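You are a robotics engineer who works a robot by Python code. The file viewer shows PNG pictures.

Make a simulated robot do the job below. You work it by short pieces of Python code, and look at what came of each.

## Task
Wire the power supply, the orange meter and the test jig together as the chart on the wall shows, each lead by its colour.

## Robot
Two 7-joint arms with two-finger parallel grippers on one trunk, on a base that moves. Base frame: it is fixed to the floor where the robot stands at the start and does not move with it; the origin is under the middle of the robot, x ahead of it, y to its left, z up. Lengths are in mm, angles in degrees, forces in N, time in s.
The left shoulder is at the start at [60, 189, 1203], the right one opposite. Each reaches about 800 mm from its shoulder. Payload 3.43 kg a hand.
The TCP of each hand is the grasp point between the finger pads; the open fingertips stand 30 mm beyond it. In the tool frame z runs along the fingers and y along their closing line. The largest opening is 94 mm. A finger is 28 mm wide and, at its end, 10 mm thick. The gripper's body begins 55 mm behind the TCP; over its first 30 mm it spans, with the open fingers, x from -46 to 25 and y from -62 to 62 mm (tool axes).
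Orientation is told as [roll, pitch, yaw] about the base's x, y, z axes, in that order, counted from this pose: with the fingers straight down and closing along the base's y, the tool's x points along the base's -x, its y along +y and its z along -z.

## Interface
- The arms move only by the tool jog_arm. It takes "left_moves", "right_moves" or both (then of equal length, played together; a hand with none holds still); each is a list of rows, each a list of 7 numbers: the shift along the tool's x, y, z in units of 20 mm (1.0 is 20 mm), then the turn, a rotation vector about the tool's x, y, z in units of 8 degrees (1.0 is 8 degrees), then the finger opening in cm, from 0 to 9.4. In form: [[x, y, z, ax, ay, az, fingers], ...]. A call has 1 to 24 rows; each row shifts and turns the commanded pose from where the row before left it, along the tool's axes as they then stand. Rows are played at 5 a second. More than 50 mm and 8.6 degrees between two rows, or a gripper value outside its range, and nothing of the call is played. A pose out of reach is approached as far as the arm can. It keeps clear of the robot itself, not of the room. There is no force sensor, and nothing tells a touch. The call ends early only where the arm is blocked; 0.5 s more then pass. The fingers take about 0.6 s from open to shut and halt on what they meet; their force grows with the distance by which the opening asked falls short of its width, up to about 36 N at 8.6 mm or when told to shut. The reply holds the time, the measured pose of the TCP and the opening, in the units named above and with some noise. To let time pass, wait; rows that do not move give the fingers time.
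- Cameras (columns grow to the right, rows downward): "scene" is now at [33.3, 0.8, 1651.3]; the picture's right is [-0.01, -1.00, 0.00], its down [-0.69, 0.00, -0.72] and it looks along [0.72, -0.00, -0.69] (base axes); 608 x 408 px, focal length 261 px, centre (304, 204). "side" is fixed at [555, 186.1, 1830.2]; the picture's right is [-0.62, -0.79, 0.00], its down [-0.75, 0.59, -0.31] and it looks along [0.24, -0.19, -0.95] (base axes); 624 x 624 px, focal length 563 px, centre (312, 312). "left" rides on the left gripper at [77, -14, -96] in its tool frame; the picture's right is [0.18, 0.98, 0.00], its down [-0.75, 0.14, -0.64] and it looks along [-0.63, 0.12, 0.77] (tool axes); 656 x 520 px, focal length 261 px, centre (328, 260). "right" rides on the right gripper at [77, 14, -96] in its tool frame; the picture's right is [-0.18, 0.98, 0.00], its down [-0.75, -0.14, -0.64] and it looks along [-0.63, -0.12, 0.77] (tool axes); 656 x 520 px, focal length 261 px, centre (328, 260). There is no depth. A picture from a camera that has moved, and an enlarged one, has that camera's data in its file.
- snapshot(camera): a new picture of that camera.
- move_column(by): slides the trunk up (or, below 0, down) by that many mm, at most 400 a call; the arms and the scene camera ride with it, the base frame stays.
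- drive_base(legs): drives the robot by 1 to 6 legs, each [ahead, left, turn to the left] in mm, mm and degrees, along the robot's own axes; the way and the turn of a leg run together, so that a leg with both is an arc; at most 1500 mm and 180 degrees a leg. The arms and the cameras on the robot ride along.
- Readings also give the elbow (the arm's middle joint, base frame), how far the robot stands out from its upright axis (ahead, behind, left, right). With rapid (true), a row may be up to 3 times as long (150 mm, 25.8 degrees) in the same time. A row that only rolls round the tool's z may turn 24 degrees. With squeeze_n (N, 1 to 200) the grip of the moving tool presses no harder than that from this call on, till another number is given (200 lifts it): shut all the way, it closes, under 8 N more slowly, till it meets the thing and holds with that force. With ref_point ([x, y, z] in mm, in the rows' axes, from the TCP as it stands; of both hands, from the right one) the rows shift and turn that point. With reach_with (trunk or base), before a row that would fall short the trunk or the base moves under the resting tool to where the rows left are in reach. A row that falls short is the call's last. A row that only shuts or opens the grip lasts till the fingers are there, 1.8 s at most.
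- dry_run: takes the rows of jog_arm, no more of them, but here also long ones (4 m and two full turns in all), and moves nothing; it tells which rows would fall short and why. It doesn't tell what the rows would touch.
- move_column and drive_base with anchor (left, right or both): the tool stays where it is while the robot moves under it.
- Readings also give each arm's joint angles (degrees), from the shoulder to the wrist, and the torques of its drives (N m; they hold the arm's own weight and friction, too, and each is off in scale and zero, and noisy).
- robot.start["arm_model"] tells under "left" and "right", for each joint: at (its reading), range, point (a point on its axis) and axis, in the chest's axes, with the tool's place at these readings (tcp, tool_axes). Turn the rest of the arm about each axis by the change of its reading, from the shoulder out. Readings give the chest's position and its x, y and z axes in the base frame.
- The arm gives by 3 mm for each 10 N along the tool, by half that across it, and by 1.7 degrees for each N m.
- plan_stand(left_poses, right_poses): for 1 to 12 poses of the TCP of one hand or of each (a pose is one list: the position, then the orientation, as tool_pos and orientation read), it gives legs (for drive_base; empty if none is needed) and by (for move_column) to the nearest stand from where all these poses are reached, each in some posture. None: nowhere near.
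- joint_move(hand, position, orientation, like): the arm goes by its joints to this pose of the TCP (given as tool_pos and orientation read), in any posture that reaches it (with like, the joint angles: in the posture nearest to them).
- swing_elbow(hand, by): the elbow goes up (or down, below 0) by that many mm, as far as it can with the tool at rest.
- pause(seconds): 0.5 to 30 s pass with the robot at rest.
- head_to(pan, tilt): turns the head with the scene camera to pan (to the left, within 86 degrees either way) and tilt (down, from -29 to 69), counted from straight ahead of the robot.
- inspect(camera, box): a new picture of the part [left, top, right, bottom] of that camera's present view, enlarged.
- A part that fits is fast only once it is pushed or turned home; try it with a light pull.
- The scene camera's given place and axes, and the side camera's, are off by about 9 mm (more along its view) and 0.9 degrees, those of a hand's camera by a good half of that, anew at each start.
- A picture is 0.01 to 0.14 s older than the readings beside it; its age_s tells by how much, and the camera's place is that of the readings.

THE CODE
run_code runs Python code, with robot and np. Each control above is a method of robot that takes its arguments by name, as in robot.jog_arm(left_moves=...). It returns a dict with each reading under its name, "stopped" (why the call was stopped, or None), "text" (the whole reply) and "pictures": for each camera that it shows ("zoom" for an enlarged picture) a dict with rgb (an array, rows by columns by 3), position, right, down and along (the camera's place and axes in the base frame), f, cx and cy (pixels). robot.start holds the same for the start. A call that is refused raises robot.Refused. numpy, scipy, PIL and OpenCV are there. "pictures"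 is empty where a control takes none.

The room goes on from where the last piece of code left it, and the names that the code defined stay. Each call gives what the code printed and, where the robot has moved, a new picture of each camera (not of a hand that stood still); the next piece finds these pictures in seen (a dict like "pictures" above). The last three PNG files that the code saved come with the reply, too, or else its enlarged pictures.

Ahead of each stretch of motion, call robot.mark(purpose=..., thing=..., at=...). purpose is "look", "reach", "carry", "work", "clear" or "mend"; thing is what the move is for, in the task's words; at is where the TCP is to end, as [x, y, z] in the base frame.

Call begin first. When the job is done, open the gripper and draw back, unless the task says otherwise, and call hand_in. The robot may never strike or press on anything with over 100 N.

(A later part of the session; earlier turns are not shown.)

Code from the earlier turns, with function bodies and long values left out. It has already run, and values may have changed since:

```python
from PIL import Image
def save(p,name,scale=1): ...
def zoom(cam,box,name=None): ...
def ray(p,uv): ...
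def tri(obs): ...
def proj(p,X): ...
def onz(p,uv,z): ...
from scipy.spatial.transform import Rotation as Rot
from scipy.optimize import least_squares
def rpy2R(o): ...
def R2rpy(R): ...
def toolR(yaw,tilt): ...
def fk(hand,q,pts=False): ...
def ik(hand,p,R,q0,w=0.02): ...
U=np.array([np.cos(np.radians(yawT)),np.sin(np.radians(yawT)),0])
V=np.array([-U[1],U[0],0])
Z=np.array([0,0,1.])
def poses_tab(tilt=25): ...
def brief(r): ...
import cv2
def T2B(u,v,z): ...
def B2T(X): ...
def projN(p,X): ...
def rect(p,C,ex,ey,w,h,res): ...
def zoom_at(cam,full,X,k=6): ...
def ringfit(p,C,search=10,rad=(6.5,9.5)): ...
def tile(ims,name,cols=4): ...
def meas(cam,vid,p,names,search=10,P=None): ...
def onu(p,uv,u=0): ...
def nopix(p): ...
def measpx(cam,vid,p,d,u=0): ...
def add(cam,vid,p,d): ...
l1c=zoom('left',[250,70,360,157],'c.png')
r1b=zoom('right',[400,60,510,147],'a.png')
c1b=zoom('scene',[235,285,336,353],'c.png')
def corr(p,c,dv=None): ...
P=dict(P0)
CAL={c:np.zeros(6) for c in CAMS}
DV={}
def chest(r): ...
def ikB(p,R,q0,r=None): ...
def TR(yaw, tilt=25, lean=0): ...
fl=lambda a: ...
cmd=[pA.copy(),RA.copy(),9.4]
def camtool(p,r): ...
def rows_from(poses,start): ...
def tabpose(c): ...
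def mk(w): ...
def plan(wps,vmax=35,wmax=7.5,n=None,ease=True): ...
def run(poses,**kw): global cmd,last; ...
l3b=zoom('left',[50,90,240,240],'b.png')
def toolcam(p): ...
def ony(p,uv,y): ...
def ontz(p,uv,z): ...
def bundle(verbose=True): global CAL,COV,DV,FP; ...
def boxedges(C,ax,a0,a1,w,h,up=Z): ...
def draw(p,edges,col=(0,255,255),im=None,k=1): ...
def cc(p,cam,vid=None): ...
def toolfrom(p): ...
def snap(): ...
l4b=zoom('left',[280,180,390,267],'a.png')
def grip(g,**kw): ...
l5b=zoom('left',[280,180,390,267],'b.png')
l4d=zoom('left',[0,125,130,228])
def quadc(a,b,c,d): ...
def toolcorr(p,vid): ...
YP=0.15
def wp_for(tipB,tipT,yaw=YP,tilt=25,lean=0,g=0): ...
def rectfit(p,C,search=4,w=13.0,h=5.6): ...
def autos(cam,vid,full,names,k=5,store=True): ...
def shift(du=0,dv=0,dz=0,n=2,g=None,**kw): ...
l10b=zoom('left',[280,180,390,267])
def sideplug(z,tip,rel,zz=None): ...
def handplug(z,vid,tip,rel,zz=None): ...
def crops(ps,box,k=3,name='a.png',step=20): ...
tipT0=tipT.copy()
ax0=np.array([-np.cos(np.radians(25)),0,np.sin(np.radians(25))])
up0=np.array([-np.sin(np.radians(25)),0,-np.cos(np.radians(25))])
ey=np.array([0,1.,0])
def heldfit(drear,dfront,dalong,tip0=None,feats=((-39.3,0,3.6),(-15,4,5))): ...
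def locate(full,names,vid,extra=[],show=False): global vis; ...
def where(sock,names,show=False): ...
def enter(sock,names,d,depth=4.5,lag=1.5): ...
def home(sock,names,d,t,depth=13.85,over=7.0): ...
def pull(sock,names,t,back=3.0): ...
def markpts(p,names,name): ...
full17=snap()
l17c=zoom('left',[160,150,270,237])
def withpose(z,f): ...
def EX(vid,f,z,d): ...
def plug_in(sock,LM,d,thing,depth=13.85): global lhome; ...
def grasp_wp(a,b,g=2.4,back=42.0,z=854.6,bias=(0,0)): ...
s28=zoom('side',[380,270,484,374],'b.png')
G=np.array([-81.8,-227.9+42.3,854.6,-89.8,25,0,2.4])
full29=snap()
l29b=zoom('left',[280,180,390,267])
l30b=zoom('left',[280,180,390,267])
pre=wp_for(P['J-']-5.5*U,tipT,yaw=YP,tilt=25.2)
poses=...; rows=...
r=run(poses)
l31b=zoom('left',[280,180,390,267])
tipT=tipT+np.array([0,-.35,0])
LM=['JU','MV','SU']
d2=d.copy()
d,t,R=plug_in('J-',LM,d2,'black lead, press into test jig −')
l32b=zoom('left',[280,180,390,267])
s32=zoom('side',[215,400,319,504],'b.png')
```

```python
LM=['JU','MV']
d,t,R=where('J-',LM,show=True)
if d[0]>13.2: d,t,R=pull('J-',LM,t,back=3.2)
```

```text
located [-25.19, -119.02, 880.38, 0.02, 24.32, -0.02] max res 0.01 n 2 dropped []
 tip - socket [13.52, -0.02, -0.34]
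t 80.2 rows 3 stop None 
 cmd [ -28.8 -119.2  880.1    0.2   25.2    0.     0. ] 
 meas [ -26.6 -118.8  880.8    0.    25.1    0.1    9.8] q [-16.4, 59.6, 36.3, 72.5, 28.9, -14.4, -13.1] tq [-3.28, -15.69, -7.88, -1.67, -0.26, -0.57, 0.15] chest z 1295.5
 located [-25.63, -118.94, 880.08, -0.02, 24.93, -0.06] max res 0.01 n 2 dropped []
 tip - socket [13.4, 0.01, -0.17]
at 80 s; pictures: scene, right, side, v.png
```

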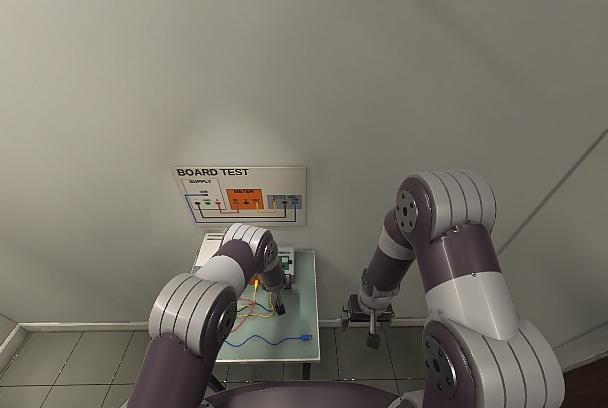

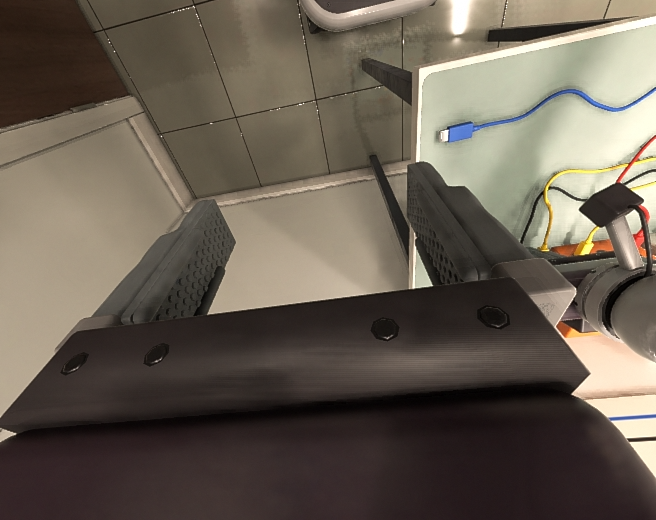

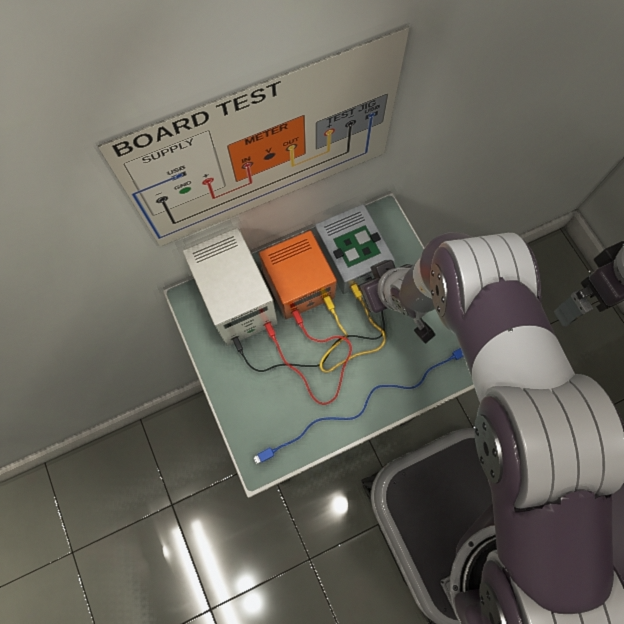

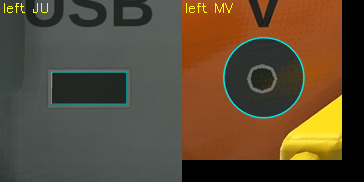

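```python
s33=s28
def topview(p,C,yaw,z,w=70,h=40,res=.1):
    a=np.cos(np.radians(yaw))*U+np.sin(np.radians(yaw))*V;b=np.cross(a,Z)
    C=C.copy();C[2]=z;im=rect(p,C+a*25,a,b,w,h,res)
    im=(255*(im/np.percentile(im,99.7)).clip(0,1)**.7).astype(np.uint8)
    for x in range(-10,61,5):
        for y in range(-15,16,5): cv2.drawMarker(im,(int((x+10)/res),int((y+20)/res)),(0,255,255) if x%10==0 and y%10==0 else (255,255,0),cv2.MARKER_CROSS,5,1)
        if x%10==0: cv2.putText(im,str(x),(int((x+10)/res)-8,12),0,.4,(0,255,255),1)
    return im
zb=824.3
ims=[topview(cc(s32,'side'),P['bL_rel'],90,zb),topview(cc(l1c,'left','l1'),P['bL_rel'],90,zb),topview(cc(s28,'side'),P['bR_rel'],-90,zb),topview(cc(c1b,'scene','c1'),P['bR_rel'],-90,zb)]
tile(ims,'a.png',2)
def usb_edges(rel,yaw,r=8.5,L=27,w=20,h=9,s=10,sw=12,sh=4.5):
    a=np.cos(np.radians(yaw))*U+np.sin(np.radians(yaw))*V
    return boxedges(rel,a,r,r+L,w,h)+boxedges(rel,a,r+L,r+L+s,sw,sh)
q17=cc(withpose(l17c,full17),'left','l17');q17['rgb']=l17c['rgb']
views=[cc(l4d,'left','l4'),q17,cc(l3b,'left','l3'),cc(r1b,'right','r1')]
tile([draw(v,usb_edges(P['bR_rel'],-90,w=17.5,L=25.5,s=10)) for v in views],'b.png',2)
```

```text
at 80 s; pictures: a.png, b.png
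```

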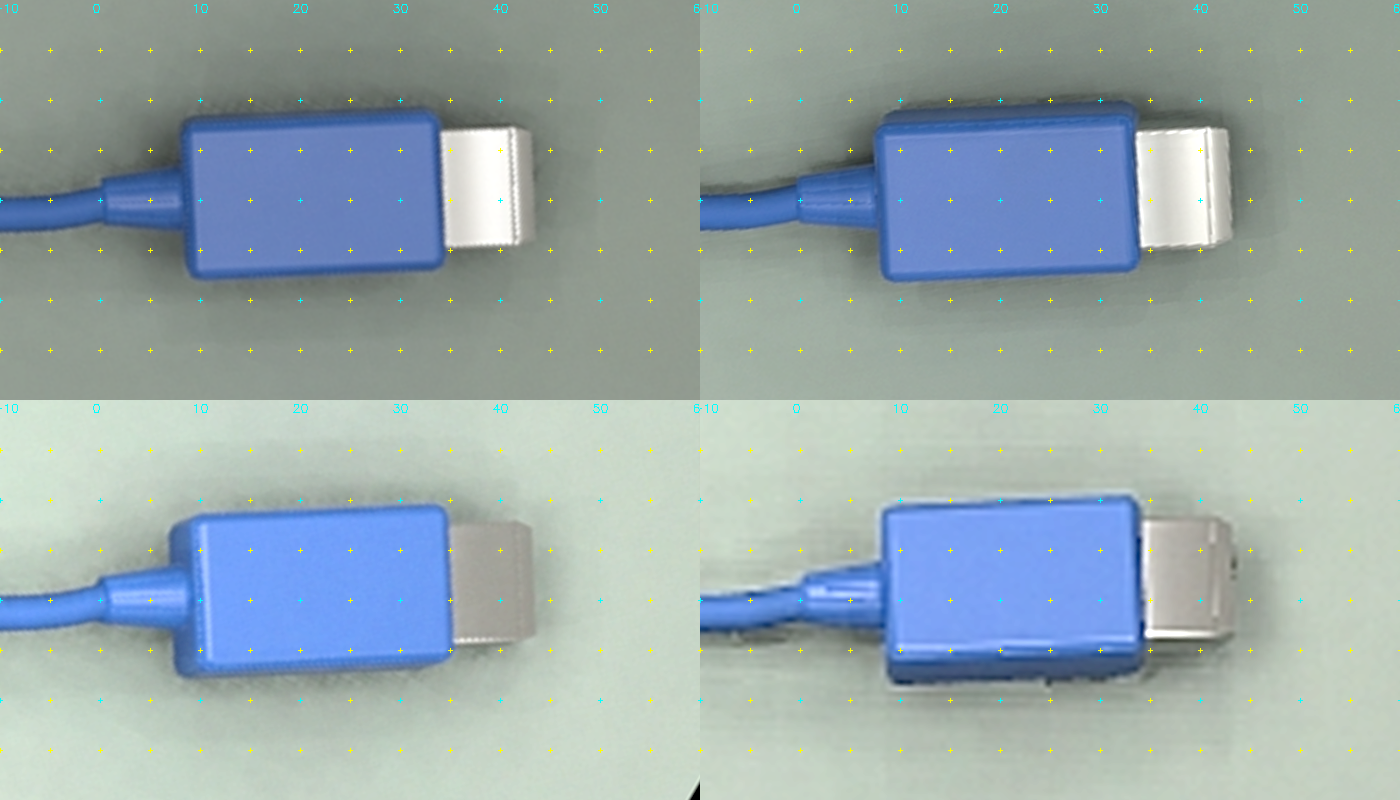

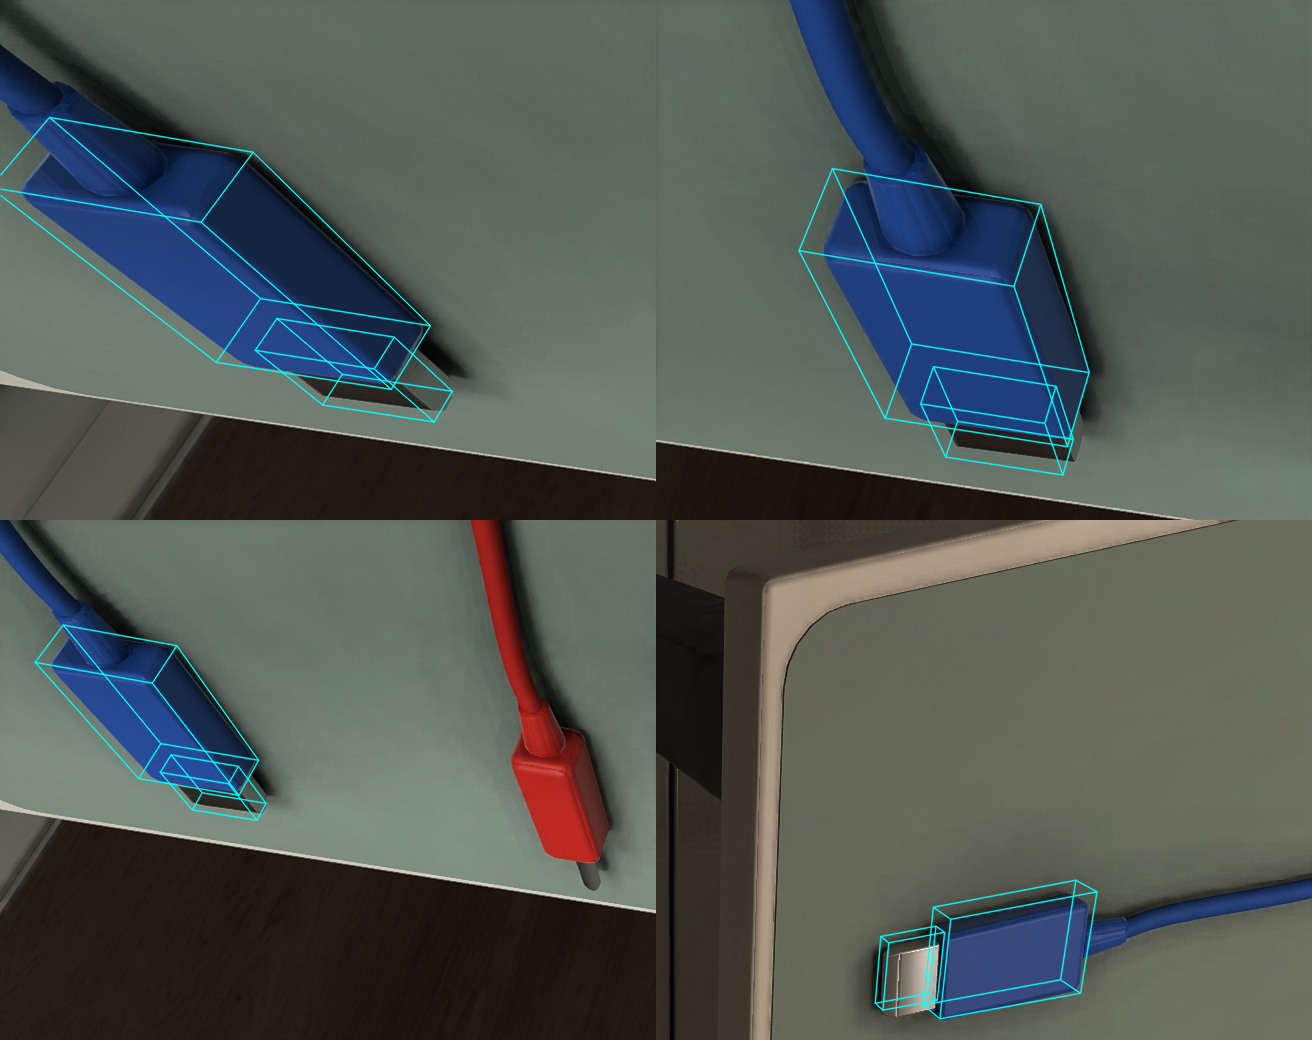

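```python
def dirv(yaw): return np.cos(np.radians(yaw))*U+np.sin(np.radians(yaw))*V
P['bR_tip']=P['bR_rel']+43.3*dirv(-87.6);P['bL_tip']=P['bL_rel']+43.3*dirv(92.0)
g=B2T(P['bR_tip']-37.0*dirv(-87.6))
G=np.array([g[0]-.4,g[1]+.2,854.0,-87.6,25,0,2.9]);print(G)
robot.mark(purpose='clear',thing='black lead, right plug',at=fl(T2B(-42,-119,903)))
r=grip(1.8)
robot.mark(purpose='reach',thing='blue lead, right plug',at=fl(T2B(*G[:3])))
poses,rows=plan([(-42,-120,903,-2,25,0,1.8),(-120,-155,915,-42,25,0,2.6),(G[0]+5,G[1]+10,888,G[3]+6,25,0,2.9),(G[0],G[1]+2,868,G[3],25,0,2.9),G],vmax=28)
print(len(rows),robot.dry_run(left_moves=rows)['text'])
r=run(poses);full33=snap()
l33b=zoom('left',[280,180,390,267],'a.png')
```

```text
[-191.8 -197.5  854.   -87.6   25.     0.     2.9]
t 81.0 rows 1 stop None 
 cmd [ -28.8 -119.2  880.1    0.2   25.2    0.     1.8] 
 meas [ -28.2 -119.3  881.     0.    25.1    0.1   17.6] q [-16.5, 59.4, 36.4, 72.7, 28.8, -14.5, -13.0] tq [-2.41, -14.75, -7.91, -2.19, -0.18, -0.66, 0.23] chest z 1296.2
16 every row is in reach
t 84.7 rows 16 stop None 
 cmd [-191.8 -197.5  854.   -87.6   25.     0.     2.9] 
 meas [-189.8 -196.7  853.4  -87.5   25.3   -0.1   28.9] q [-19.1, 58.5, 43.4, 81.5, -62.2, -26.7, -7.0] tq [-2.81, -13.46, -6.22, -0.31, -0.12, -0.63, 0.15] chest z 1296.2
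 from picture [-189.96, -197.56, 854.18, -87.66, 25.11, 0.01]
at 85 s; pictures: scene, left, side, a.png
```

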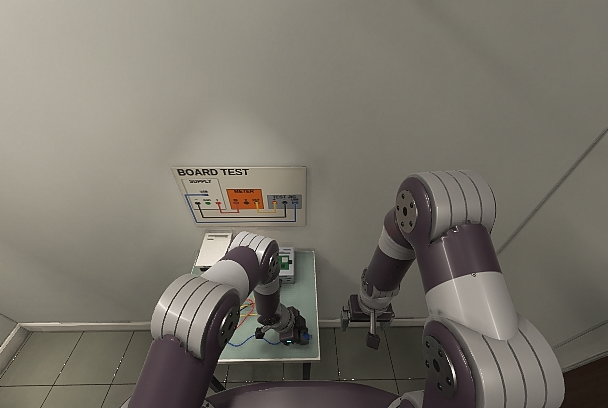

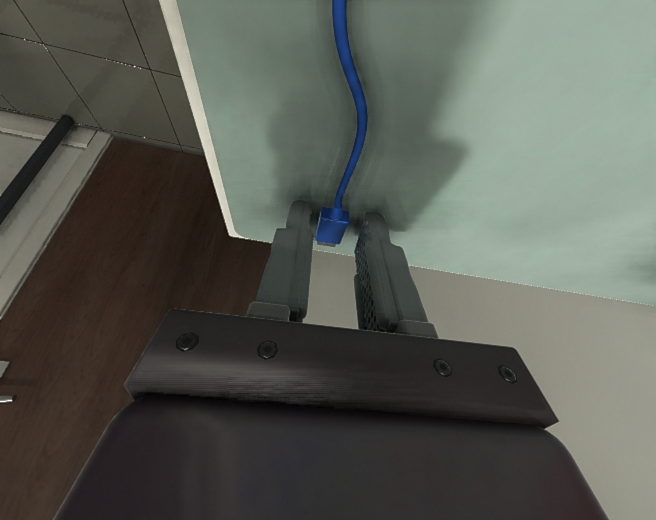

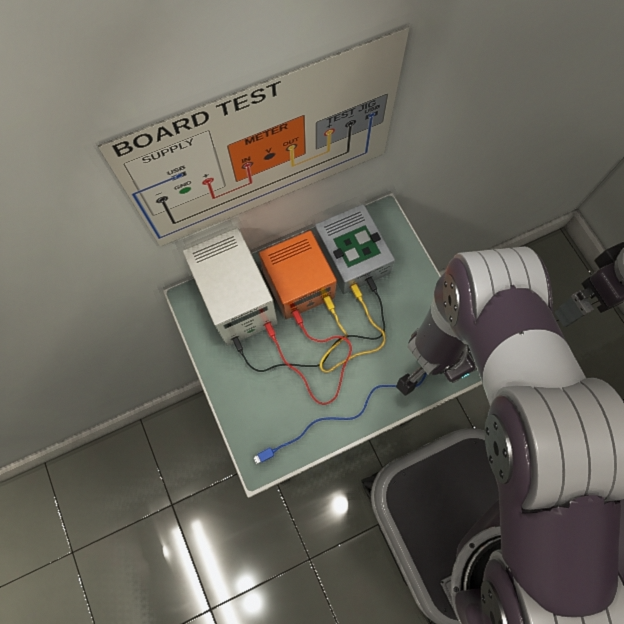

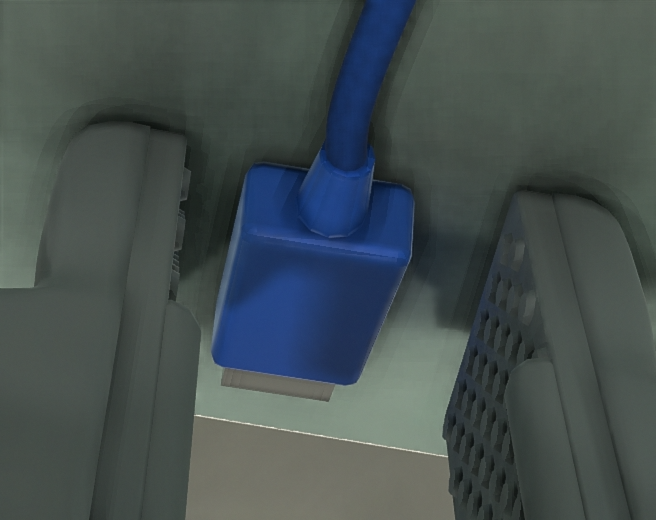

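```python
def usbfit(z,sh_l,sh_r,rel,hz,tilt,pitch_sd=.3):
    pc=toolcam(z);a0=np.array([-np.cos(np.radians(tilt)),0,np.sin(np.radians(tilt))]);u0=np.array([-np.sin(np.radians(tilt)),0,-np.cos(np.radians(tilt))])
    def fr(x):
        Rr=Rot.from_rotvec(np.radians(x[3])*np.cross(a0,u0)+np.radians(x[4])*np.cross(a0,ey)).as_matrix()
        return a0*x[0]+ey*x[1]+u0*x[2],Rr@a0,Rr@ey,Rr@u0
    def res(x):
        t,a,b,c=fr(x);pts=[t-2*a-6*b+2.25*c,t-2*a+6*b+2.25*c,t-43.3*a]
        return np.r_[np.concatenate([proj(pc,p)-q for p,q in zip(pts,(sh_l,sh_r,rel))])/1.5,(x[2]-hz)/.5,x[3]/pitch_sd]
    s=least_squares(res,[37,0,hz,0,0]);print('along,y,up,pitch,yaw',np.round(s.x,2).tolist(),'res',np.round(s.fun,1).tolist());return fr(s.x),s.x
(tU,aU,bU,cU),xU=usbfit(l33b,(220.5,385),(330,401),(348,153),823.8-854.0,25.15)
def usb_draw(z,t,a,c): return draw(toolcam(z),boxedges(t,a,-35,-9.5,16,8,c)+boxedges(t,a,-9.5,-2,12,4.5,c))
im1=usb_draw(l33b,tU,aU,cU)
r=run([[cmd[0],cmd[1],2.0],[cmd[0],cmd[1],0]])
if r['left_finger_gap']>16.5: r=grip(0)
l34b=zoom('left',[280,180,390,267])
tile([im1,l34b['rgb']],'a.png');crops([l33b,l34b],(200,125,430,420),name='b.png')
r34=zoom('right',[400,80,510,167],'c.png')
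```

```text
along,y,up,pitch,yaw [38.61, -0.87, -30.0, 0.01, 0.17] res [0.8, 0.0, -0.8, -0.2, -0.0, 0.0, 0.4, 0.0]
t 85.4 rows 2 stop None 
 cmd [-191.8 -197.5  854.   -87.6   25.     0.     0. ] 
 meas [-190.1 -197.2  853.8  -87.5   25.1   -0.2   14.6] q [-19.2, 58.5, 43.2, 81.7, -62.3, -26.5, -6.7] tq [-2.23, -12.74, -6.39, -0.38, -0.22, -0.6, 0.2] chest z 1295.8
at 85 s; pictures: scene, left, side, a.png, b.png, c.png
```

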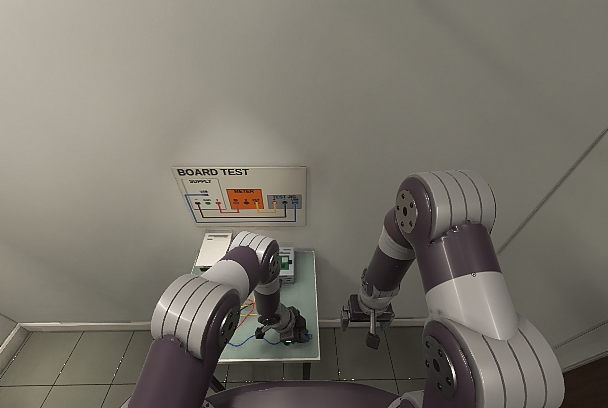

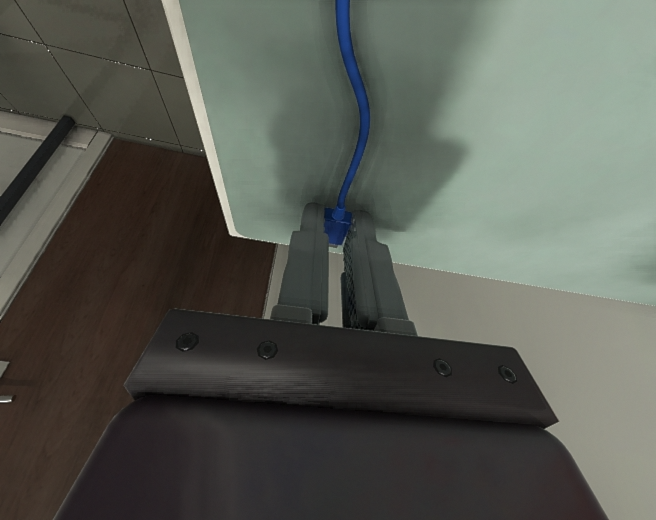

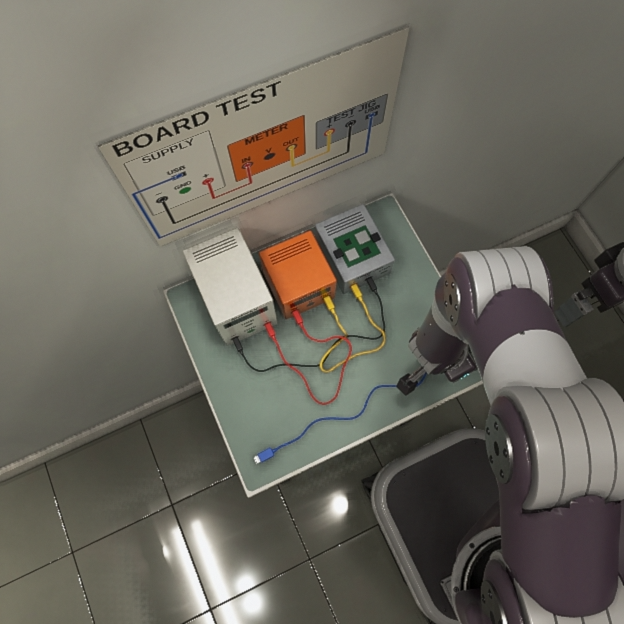

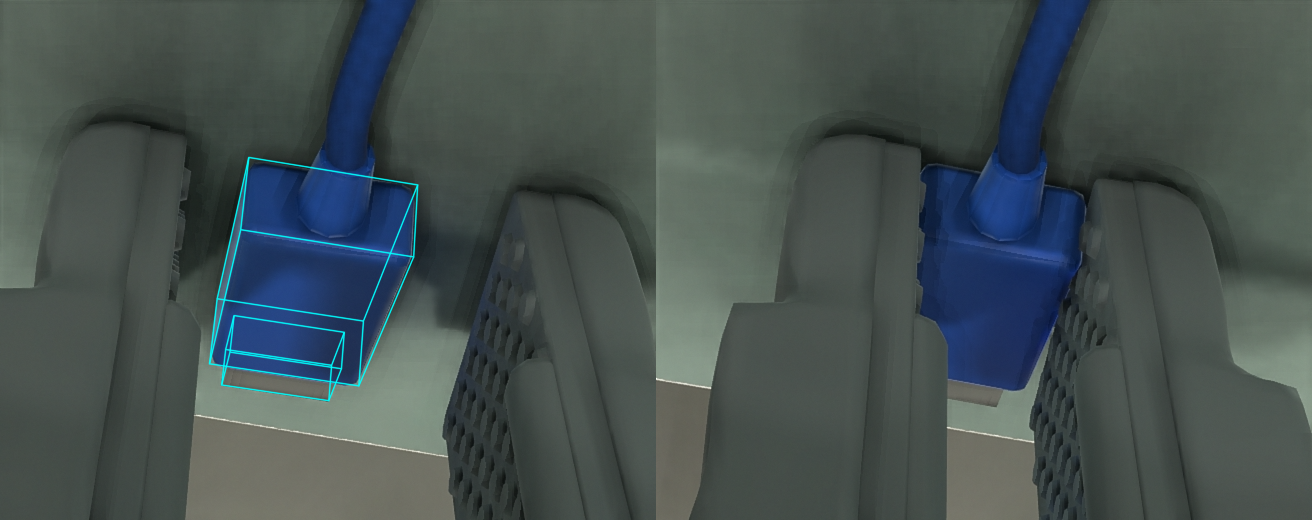

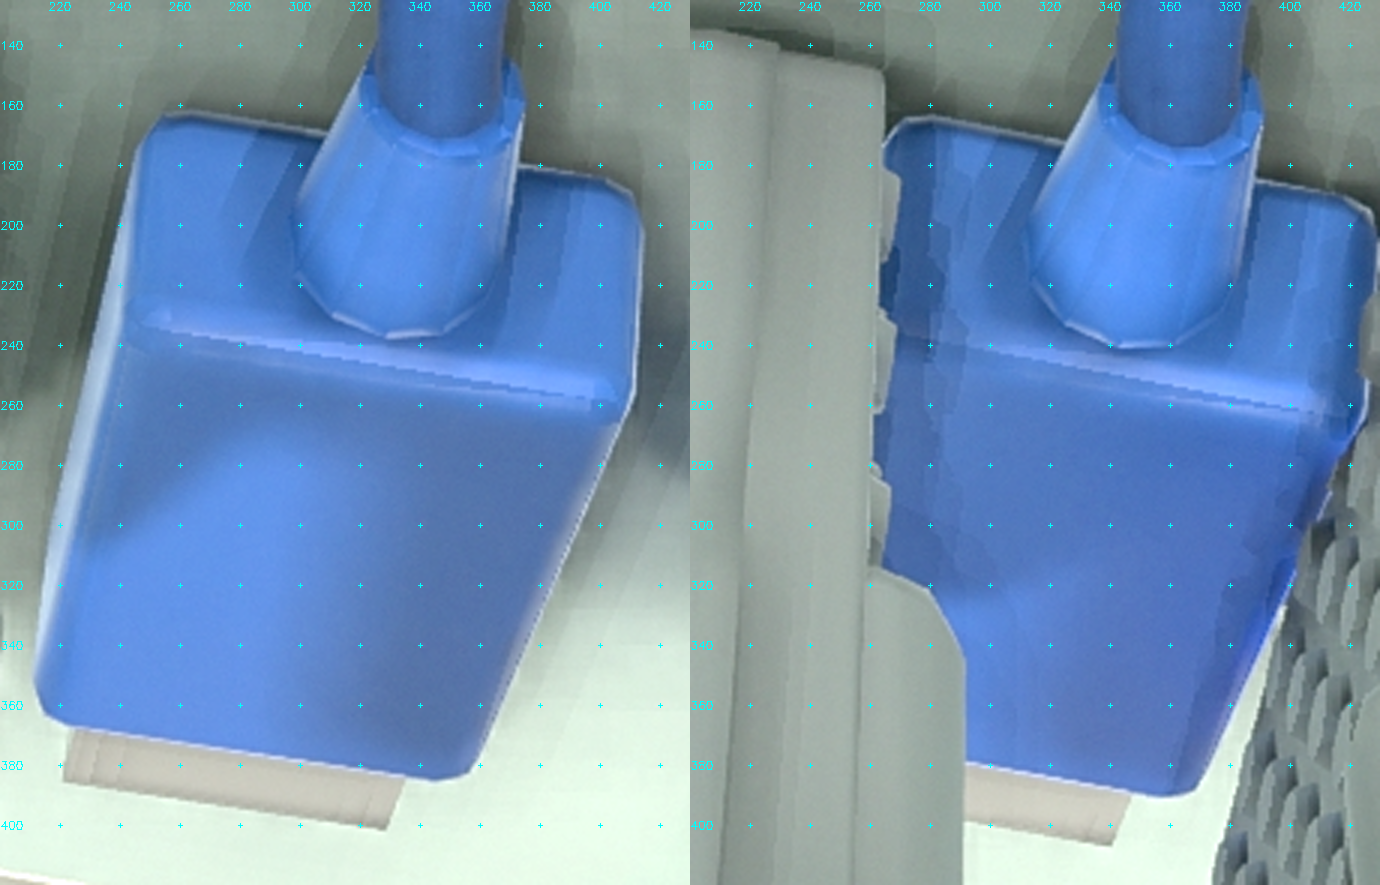

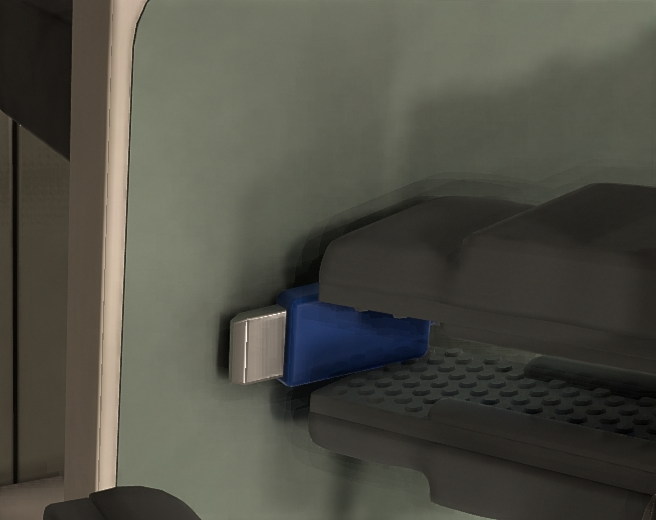

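```python
(tU,aU,bU,cU),xU=usbfit(l34b,(232.5,389.5),(341.5,406.5),(362.5,156.5),-29.7,25.15)
tipT=tU.copy();print(tipT)
pre=wp_for(P['JU']-5*U,tipT,yaw=YP-xU[4]*.5,tilt=25.35);print(pre)
robot.mark(purpose='carry',thing='blue lead, to test jig USB',at=fl(T2B(*wp_for(P['JU']+9.5*U,tipT)[:3])))
poses,rows=plan([(-188,-193,876,-81,25,0,0),(-130,-168,896,-40,25,0,0),(pre[0]-18,pre[1]-3,pre[2]+3,pre[3]-4,pre[4],0,0),pre],vmax=26)
print(len(rows),robot.dry_run(left_moves=rows)['text'])
r=run(poses)
LM=['MV','SU']
d,t,R=where('JU',LM,show=True)
l35b=zoom('left',[280,180,390,267]);crops([l34b,l35b],(200,125,430,480),name='a.png')
```

```text
along,y,up,pitch,yaw [38.09, 0.42, -29.35, 0.13, 0.27] res [0.5, 0.1, -0.5, -0.8, -0.0, 0.3, 0.7, 0.4]
[-22.    0.4  42.8]
[ -38.7 -151.3  878.6    0.    25.4    0.     0. ]
13 every row is in reach
t 88.5 rows 13 stop None 
 cmd [ -38.7 -151.3  878.6    0.    25.3    0.     0. ] 
 meas [ -38.6 -152.1  878.8    0.    25.4   -0.2   14.6] q [-21.7, 60.1, 35.6, 72.9, 36.1, -15.4, -15.3] tq [-2.73, -14.78, -7.84, -2.55, -0.18, -0.74, 0.17] chest z 1295.8
 located [-30.94, -142.67, 877.47, -0.26, 25.56, -1.04] max res 0.06 n 2 dropped []
 tip - socket [2.82, 7.9, -1.01]
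at 89 s; pictures: scene, left, side, v.png, a.png
```

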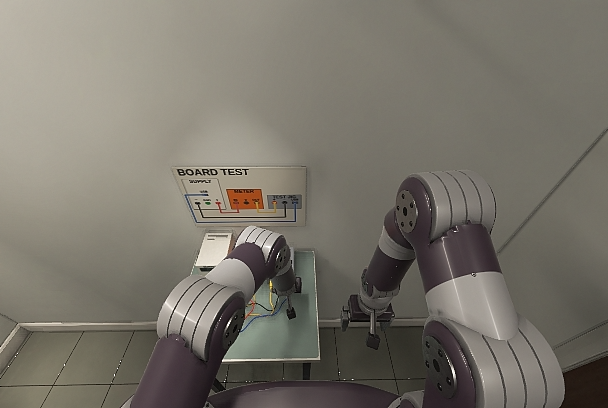

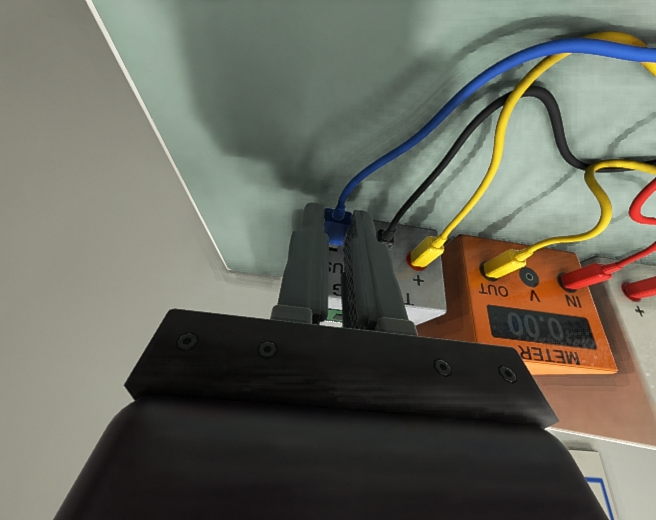

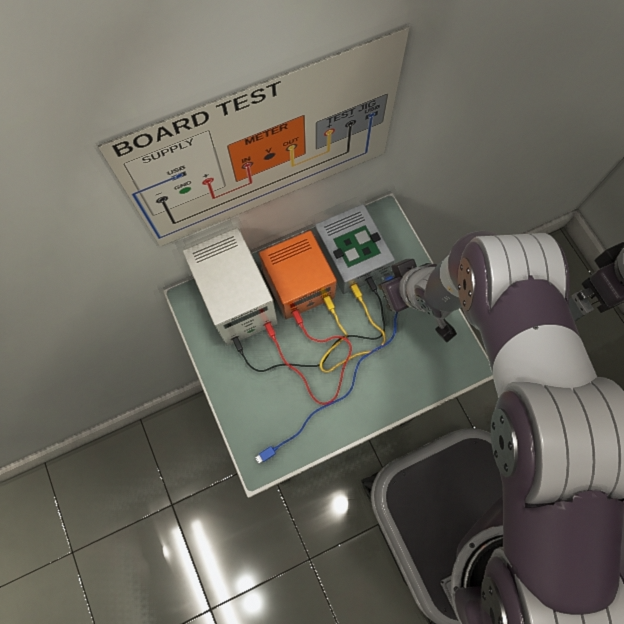

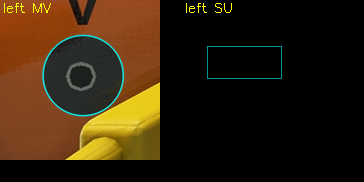

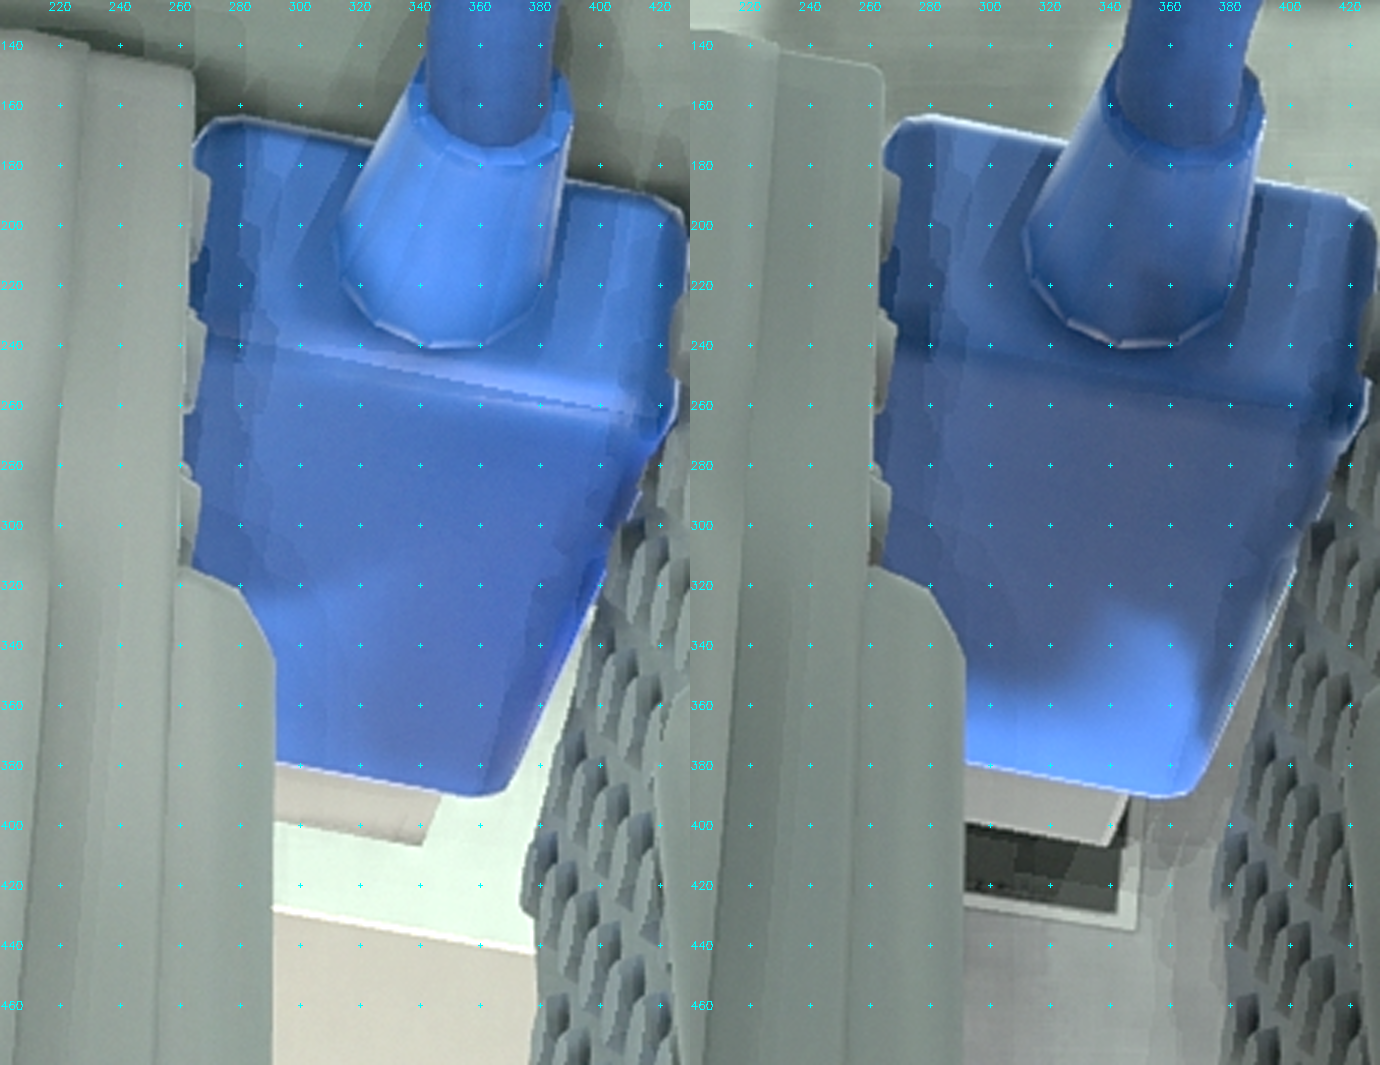

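```python
P['JUc']=P['JU']+6.55*V+2.78*Z;P['SUc']=P['SU']+6.55*V+2.78*Z
f=robot.snapshot(camera='left')['pictures']['left']
t,R=locate(f,['MV'],'l35',EX('l35',f,l35b,{'JUc':(342.5,429.5)}))
d=B2T(t+R@tipT)-B2T(P['JU']);print(np.round(d,2).tolist())
q=corr(withpose(l35b,f),CAL['left'],DV['l35']);q['rgb']=l35b['rgb']
E=boxedges(P['JU'],U,0,0.01,13.1,5.56)+boxedges(t+R@tipT,R@aU,-9.5,-2,12,4.5,R@cU)
Image.fromarray(draw(q,E,k=2)[600:1000,400:900]).save('a.png')
```

```text
located [-38.39, -152.09, 879.73, -0.03, 25.33, -0.14] max res 0.01 n 2 dropped []
[-4.75, -0.9, 1.1]
at 89 s; pictures: a.png
```

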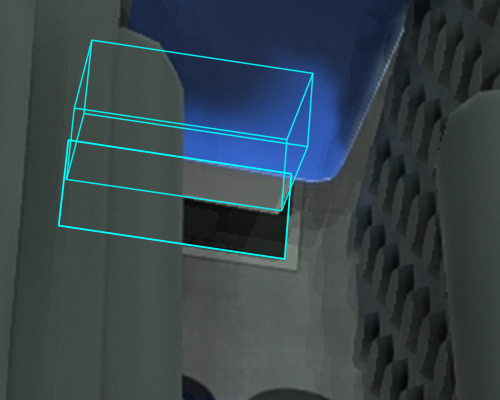

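```python
robot.mark(purpose='work',thing='blue lead, press into test jig USB',at=fl(cmd[0]+U*14.3))
r=shift(du=3.6,dv=.75,dz=-1.0,n=2)
f36=snap();l36b=zoom('left',[280,180,390,267]);crops([l35b,l36b],(270,360,400,460),k=5,name='a.png',step=10)
```

```text
t 89.3 rows 2 stop None 
 cmd [ -35.1 -150.5  877.6    0.    25.3    0.     0. ] 
 meas [ -34.1 -150.   877.5    0.1   25.4   -0.1   14.6] q [-21.3, 61.0, 34.8, 72.4, 36.5, -15.0, -16.0] tq [-2.22, -15.14, -7.91, -2.45, -0.23, -0.68, 0.17] chest z 1295.8
 from picture [-34.53, -150.64, 879.15, -0.05, 25.25, -0.06]
at 89 s; pictures: scene, left, side, a.png
```

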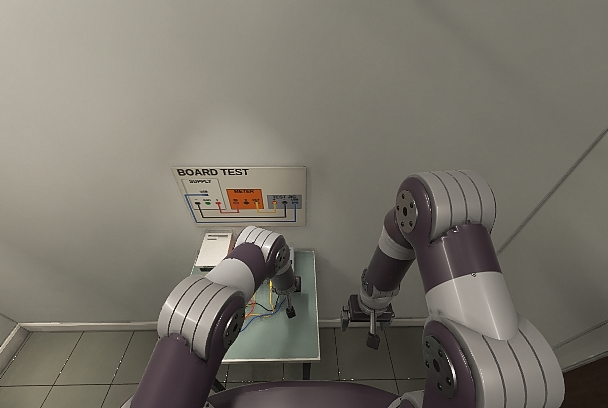

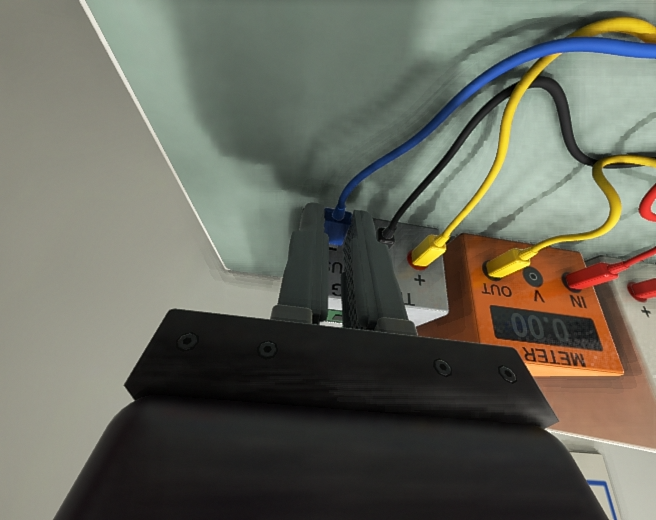

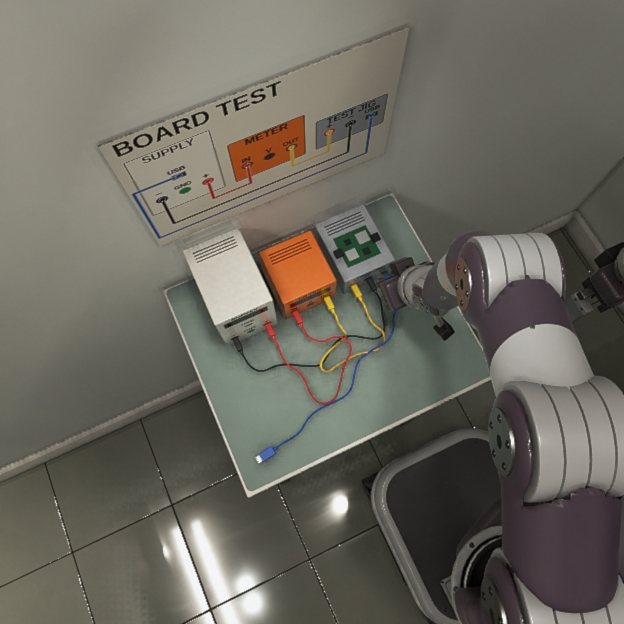

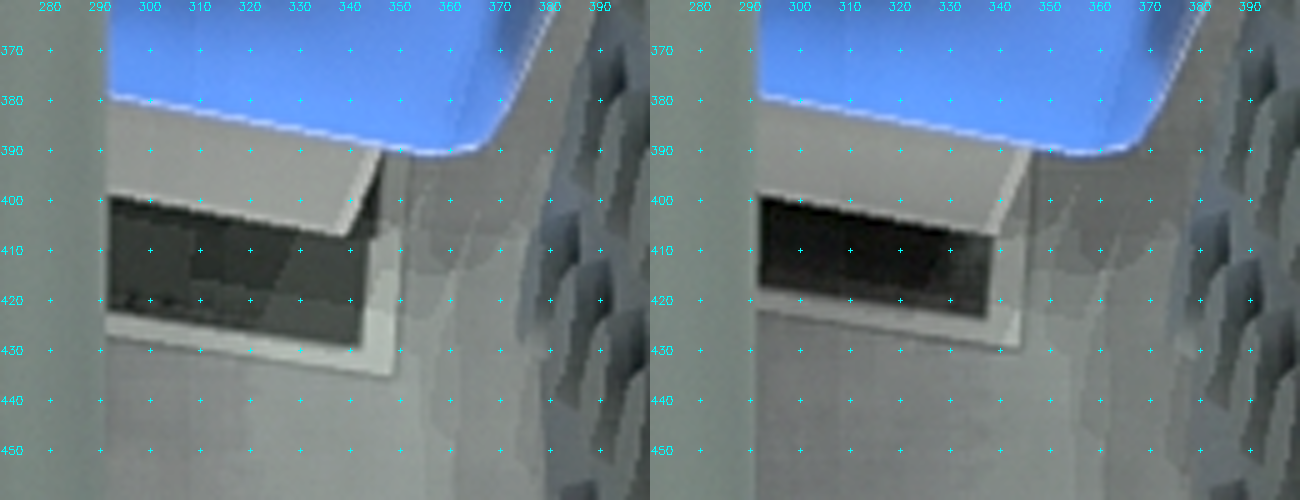

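```python
t,R=locate(f36,['MV'],'l36',EX('l36',f36,l36b,{'JUc':(337.3,423.7)}))
d=B2T(t+R@tipT)-B2T(P['JU']);print(np.round(d,2).tolist())
assert abs(d[1])<.8 and abs(d[2])<.9
p0=cmd[0].copy();c=-d[1]*V*.7-d[2]*Z*.7;L=-d[0]+4.0+1.5
r=run([[p0+U*L*a+c*b,cmd[1],0] for a,b in((.2,1),(.6,1),(1,1))])
f37=snap();l37b=zoom('left',[280,180,390,267]);crops([l36b,l37b],(270,360,400,460),k=5,name='a.png',step=10)
```

```text
located [-34.34, -150.8, 878.4, -0.08, 25.2, -0.16] max res 0.01 n 2 dropped []
[-0.76, 0.35, -0.32]
t 90.3 rows 3 stop None 
 cmd [ -28.8 -150.8  877.8    0.    25.3    0.     0. ] 
 meas [ -30.1 -150.7  878.5   -0.1   25.1   -0.1   14.6] q [-21.1, 62.1, 32.8, 72.5, 38.4, -14.1, -18.3] tq [-0.89, -16.23, -10.31, -4.51, -0.32, -1.43, 0.12] chest z 1295.4
 from picture [-30.47, -150.28, 878.11, -0.05, 24.98, -0.09]
at 90 s; pictures: scene, left, side, a.png
```

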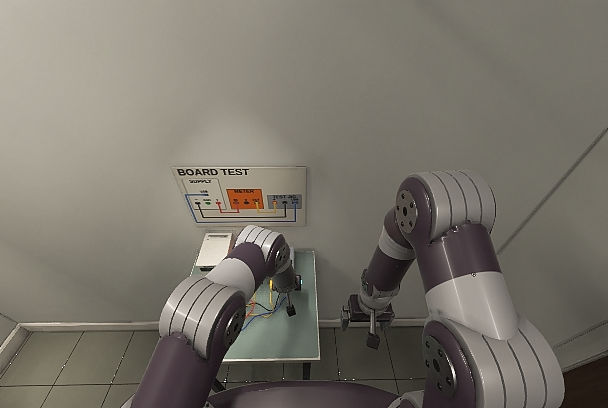

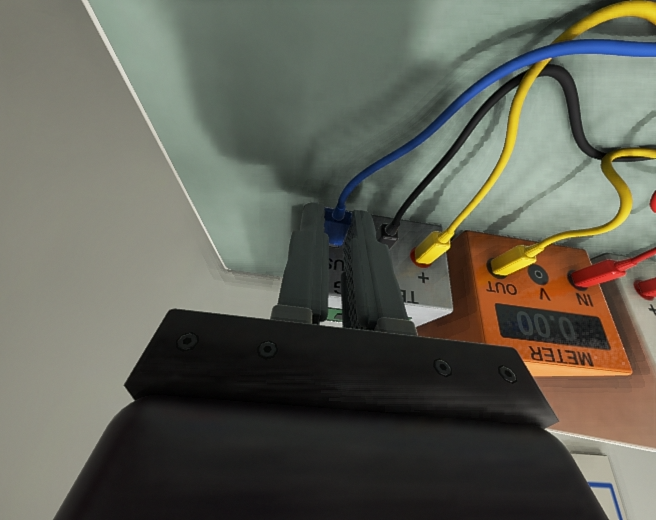

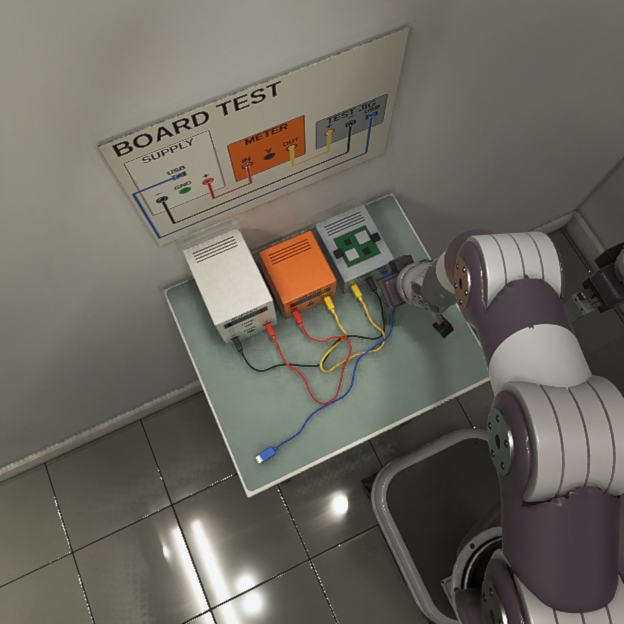

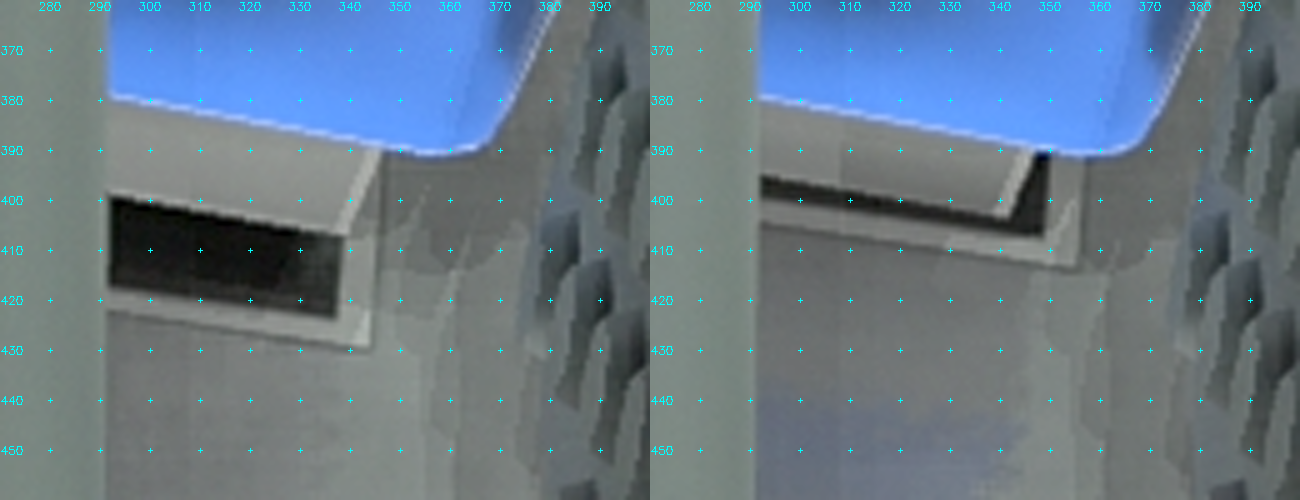

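```python
t,R=locate(f37,['MV'],'l37',EX('l37',f37,l37b,{'JUc':(348.7,407.3)}))
d=B2T(t+R@tipT)-B2T(P['JU']);print(np.round(d,2).tolist())
uh=B2T(t)[0]+9.5-d[0];L=uh+7.5-B2T(cmd[0])[0];p0=cmd[0].copy();print(uh,L)
r=run([[p0+U*L*a,cmd[1],0] for a in(.3,.6,.85,1)])
f38=snap();l38b=zoom('left',[280,180,390,267]);crops([l37b,l38b],(200,125,430,480),name='a.png')
s38=zoom('side',[330,235,434,339],'b.png')
t,R=locate(f38,['MV'],'l38');print(B2T(t+R@tipT)-B2T(P['JU']))
```

```text
located [-30.35, -151.32, 878.68, -0.09, 25.03, -0.11] max res 0.01 n 2 dropped []
[3.14, -0.16, -0.16]
-23.986690837540863 12.306646215762296
t 91.3 rows 4 stop None 
 cmd [ -16.5 -150.8  877.8    0.    25.3    0.     0. ] 
 meas [ -25.  -151.5  878.    -0.1   24.6   -0.2   14.6] q [-20.4, 64.1, 29.8, 72.3, 40.9, -12.5, -21.5] tq [-0.02, -18.67, -12.54, -6.52, -0.31, -2.99, 0.14] chest z 1296.0
 from picture [-22.62, -150.32, 879.32, -0.11, 24.63, -0.14]
 located [-22.93, -150.5, 878.49, -0.1, 24.56, -0.21] max res 0.01 n 1 dropped []
[10.3  0.6 -0.7]
at 91 s; pictures: scene, left, side, a.png, b.png
```

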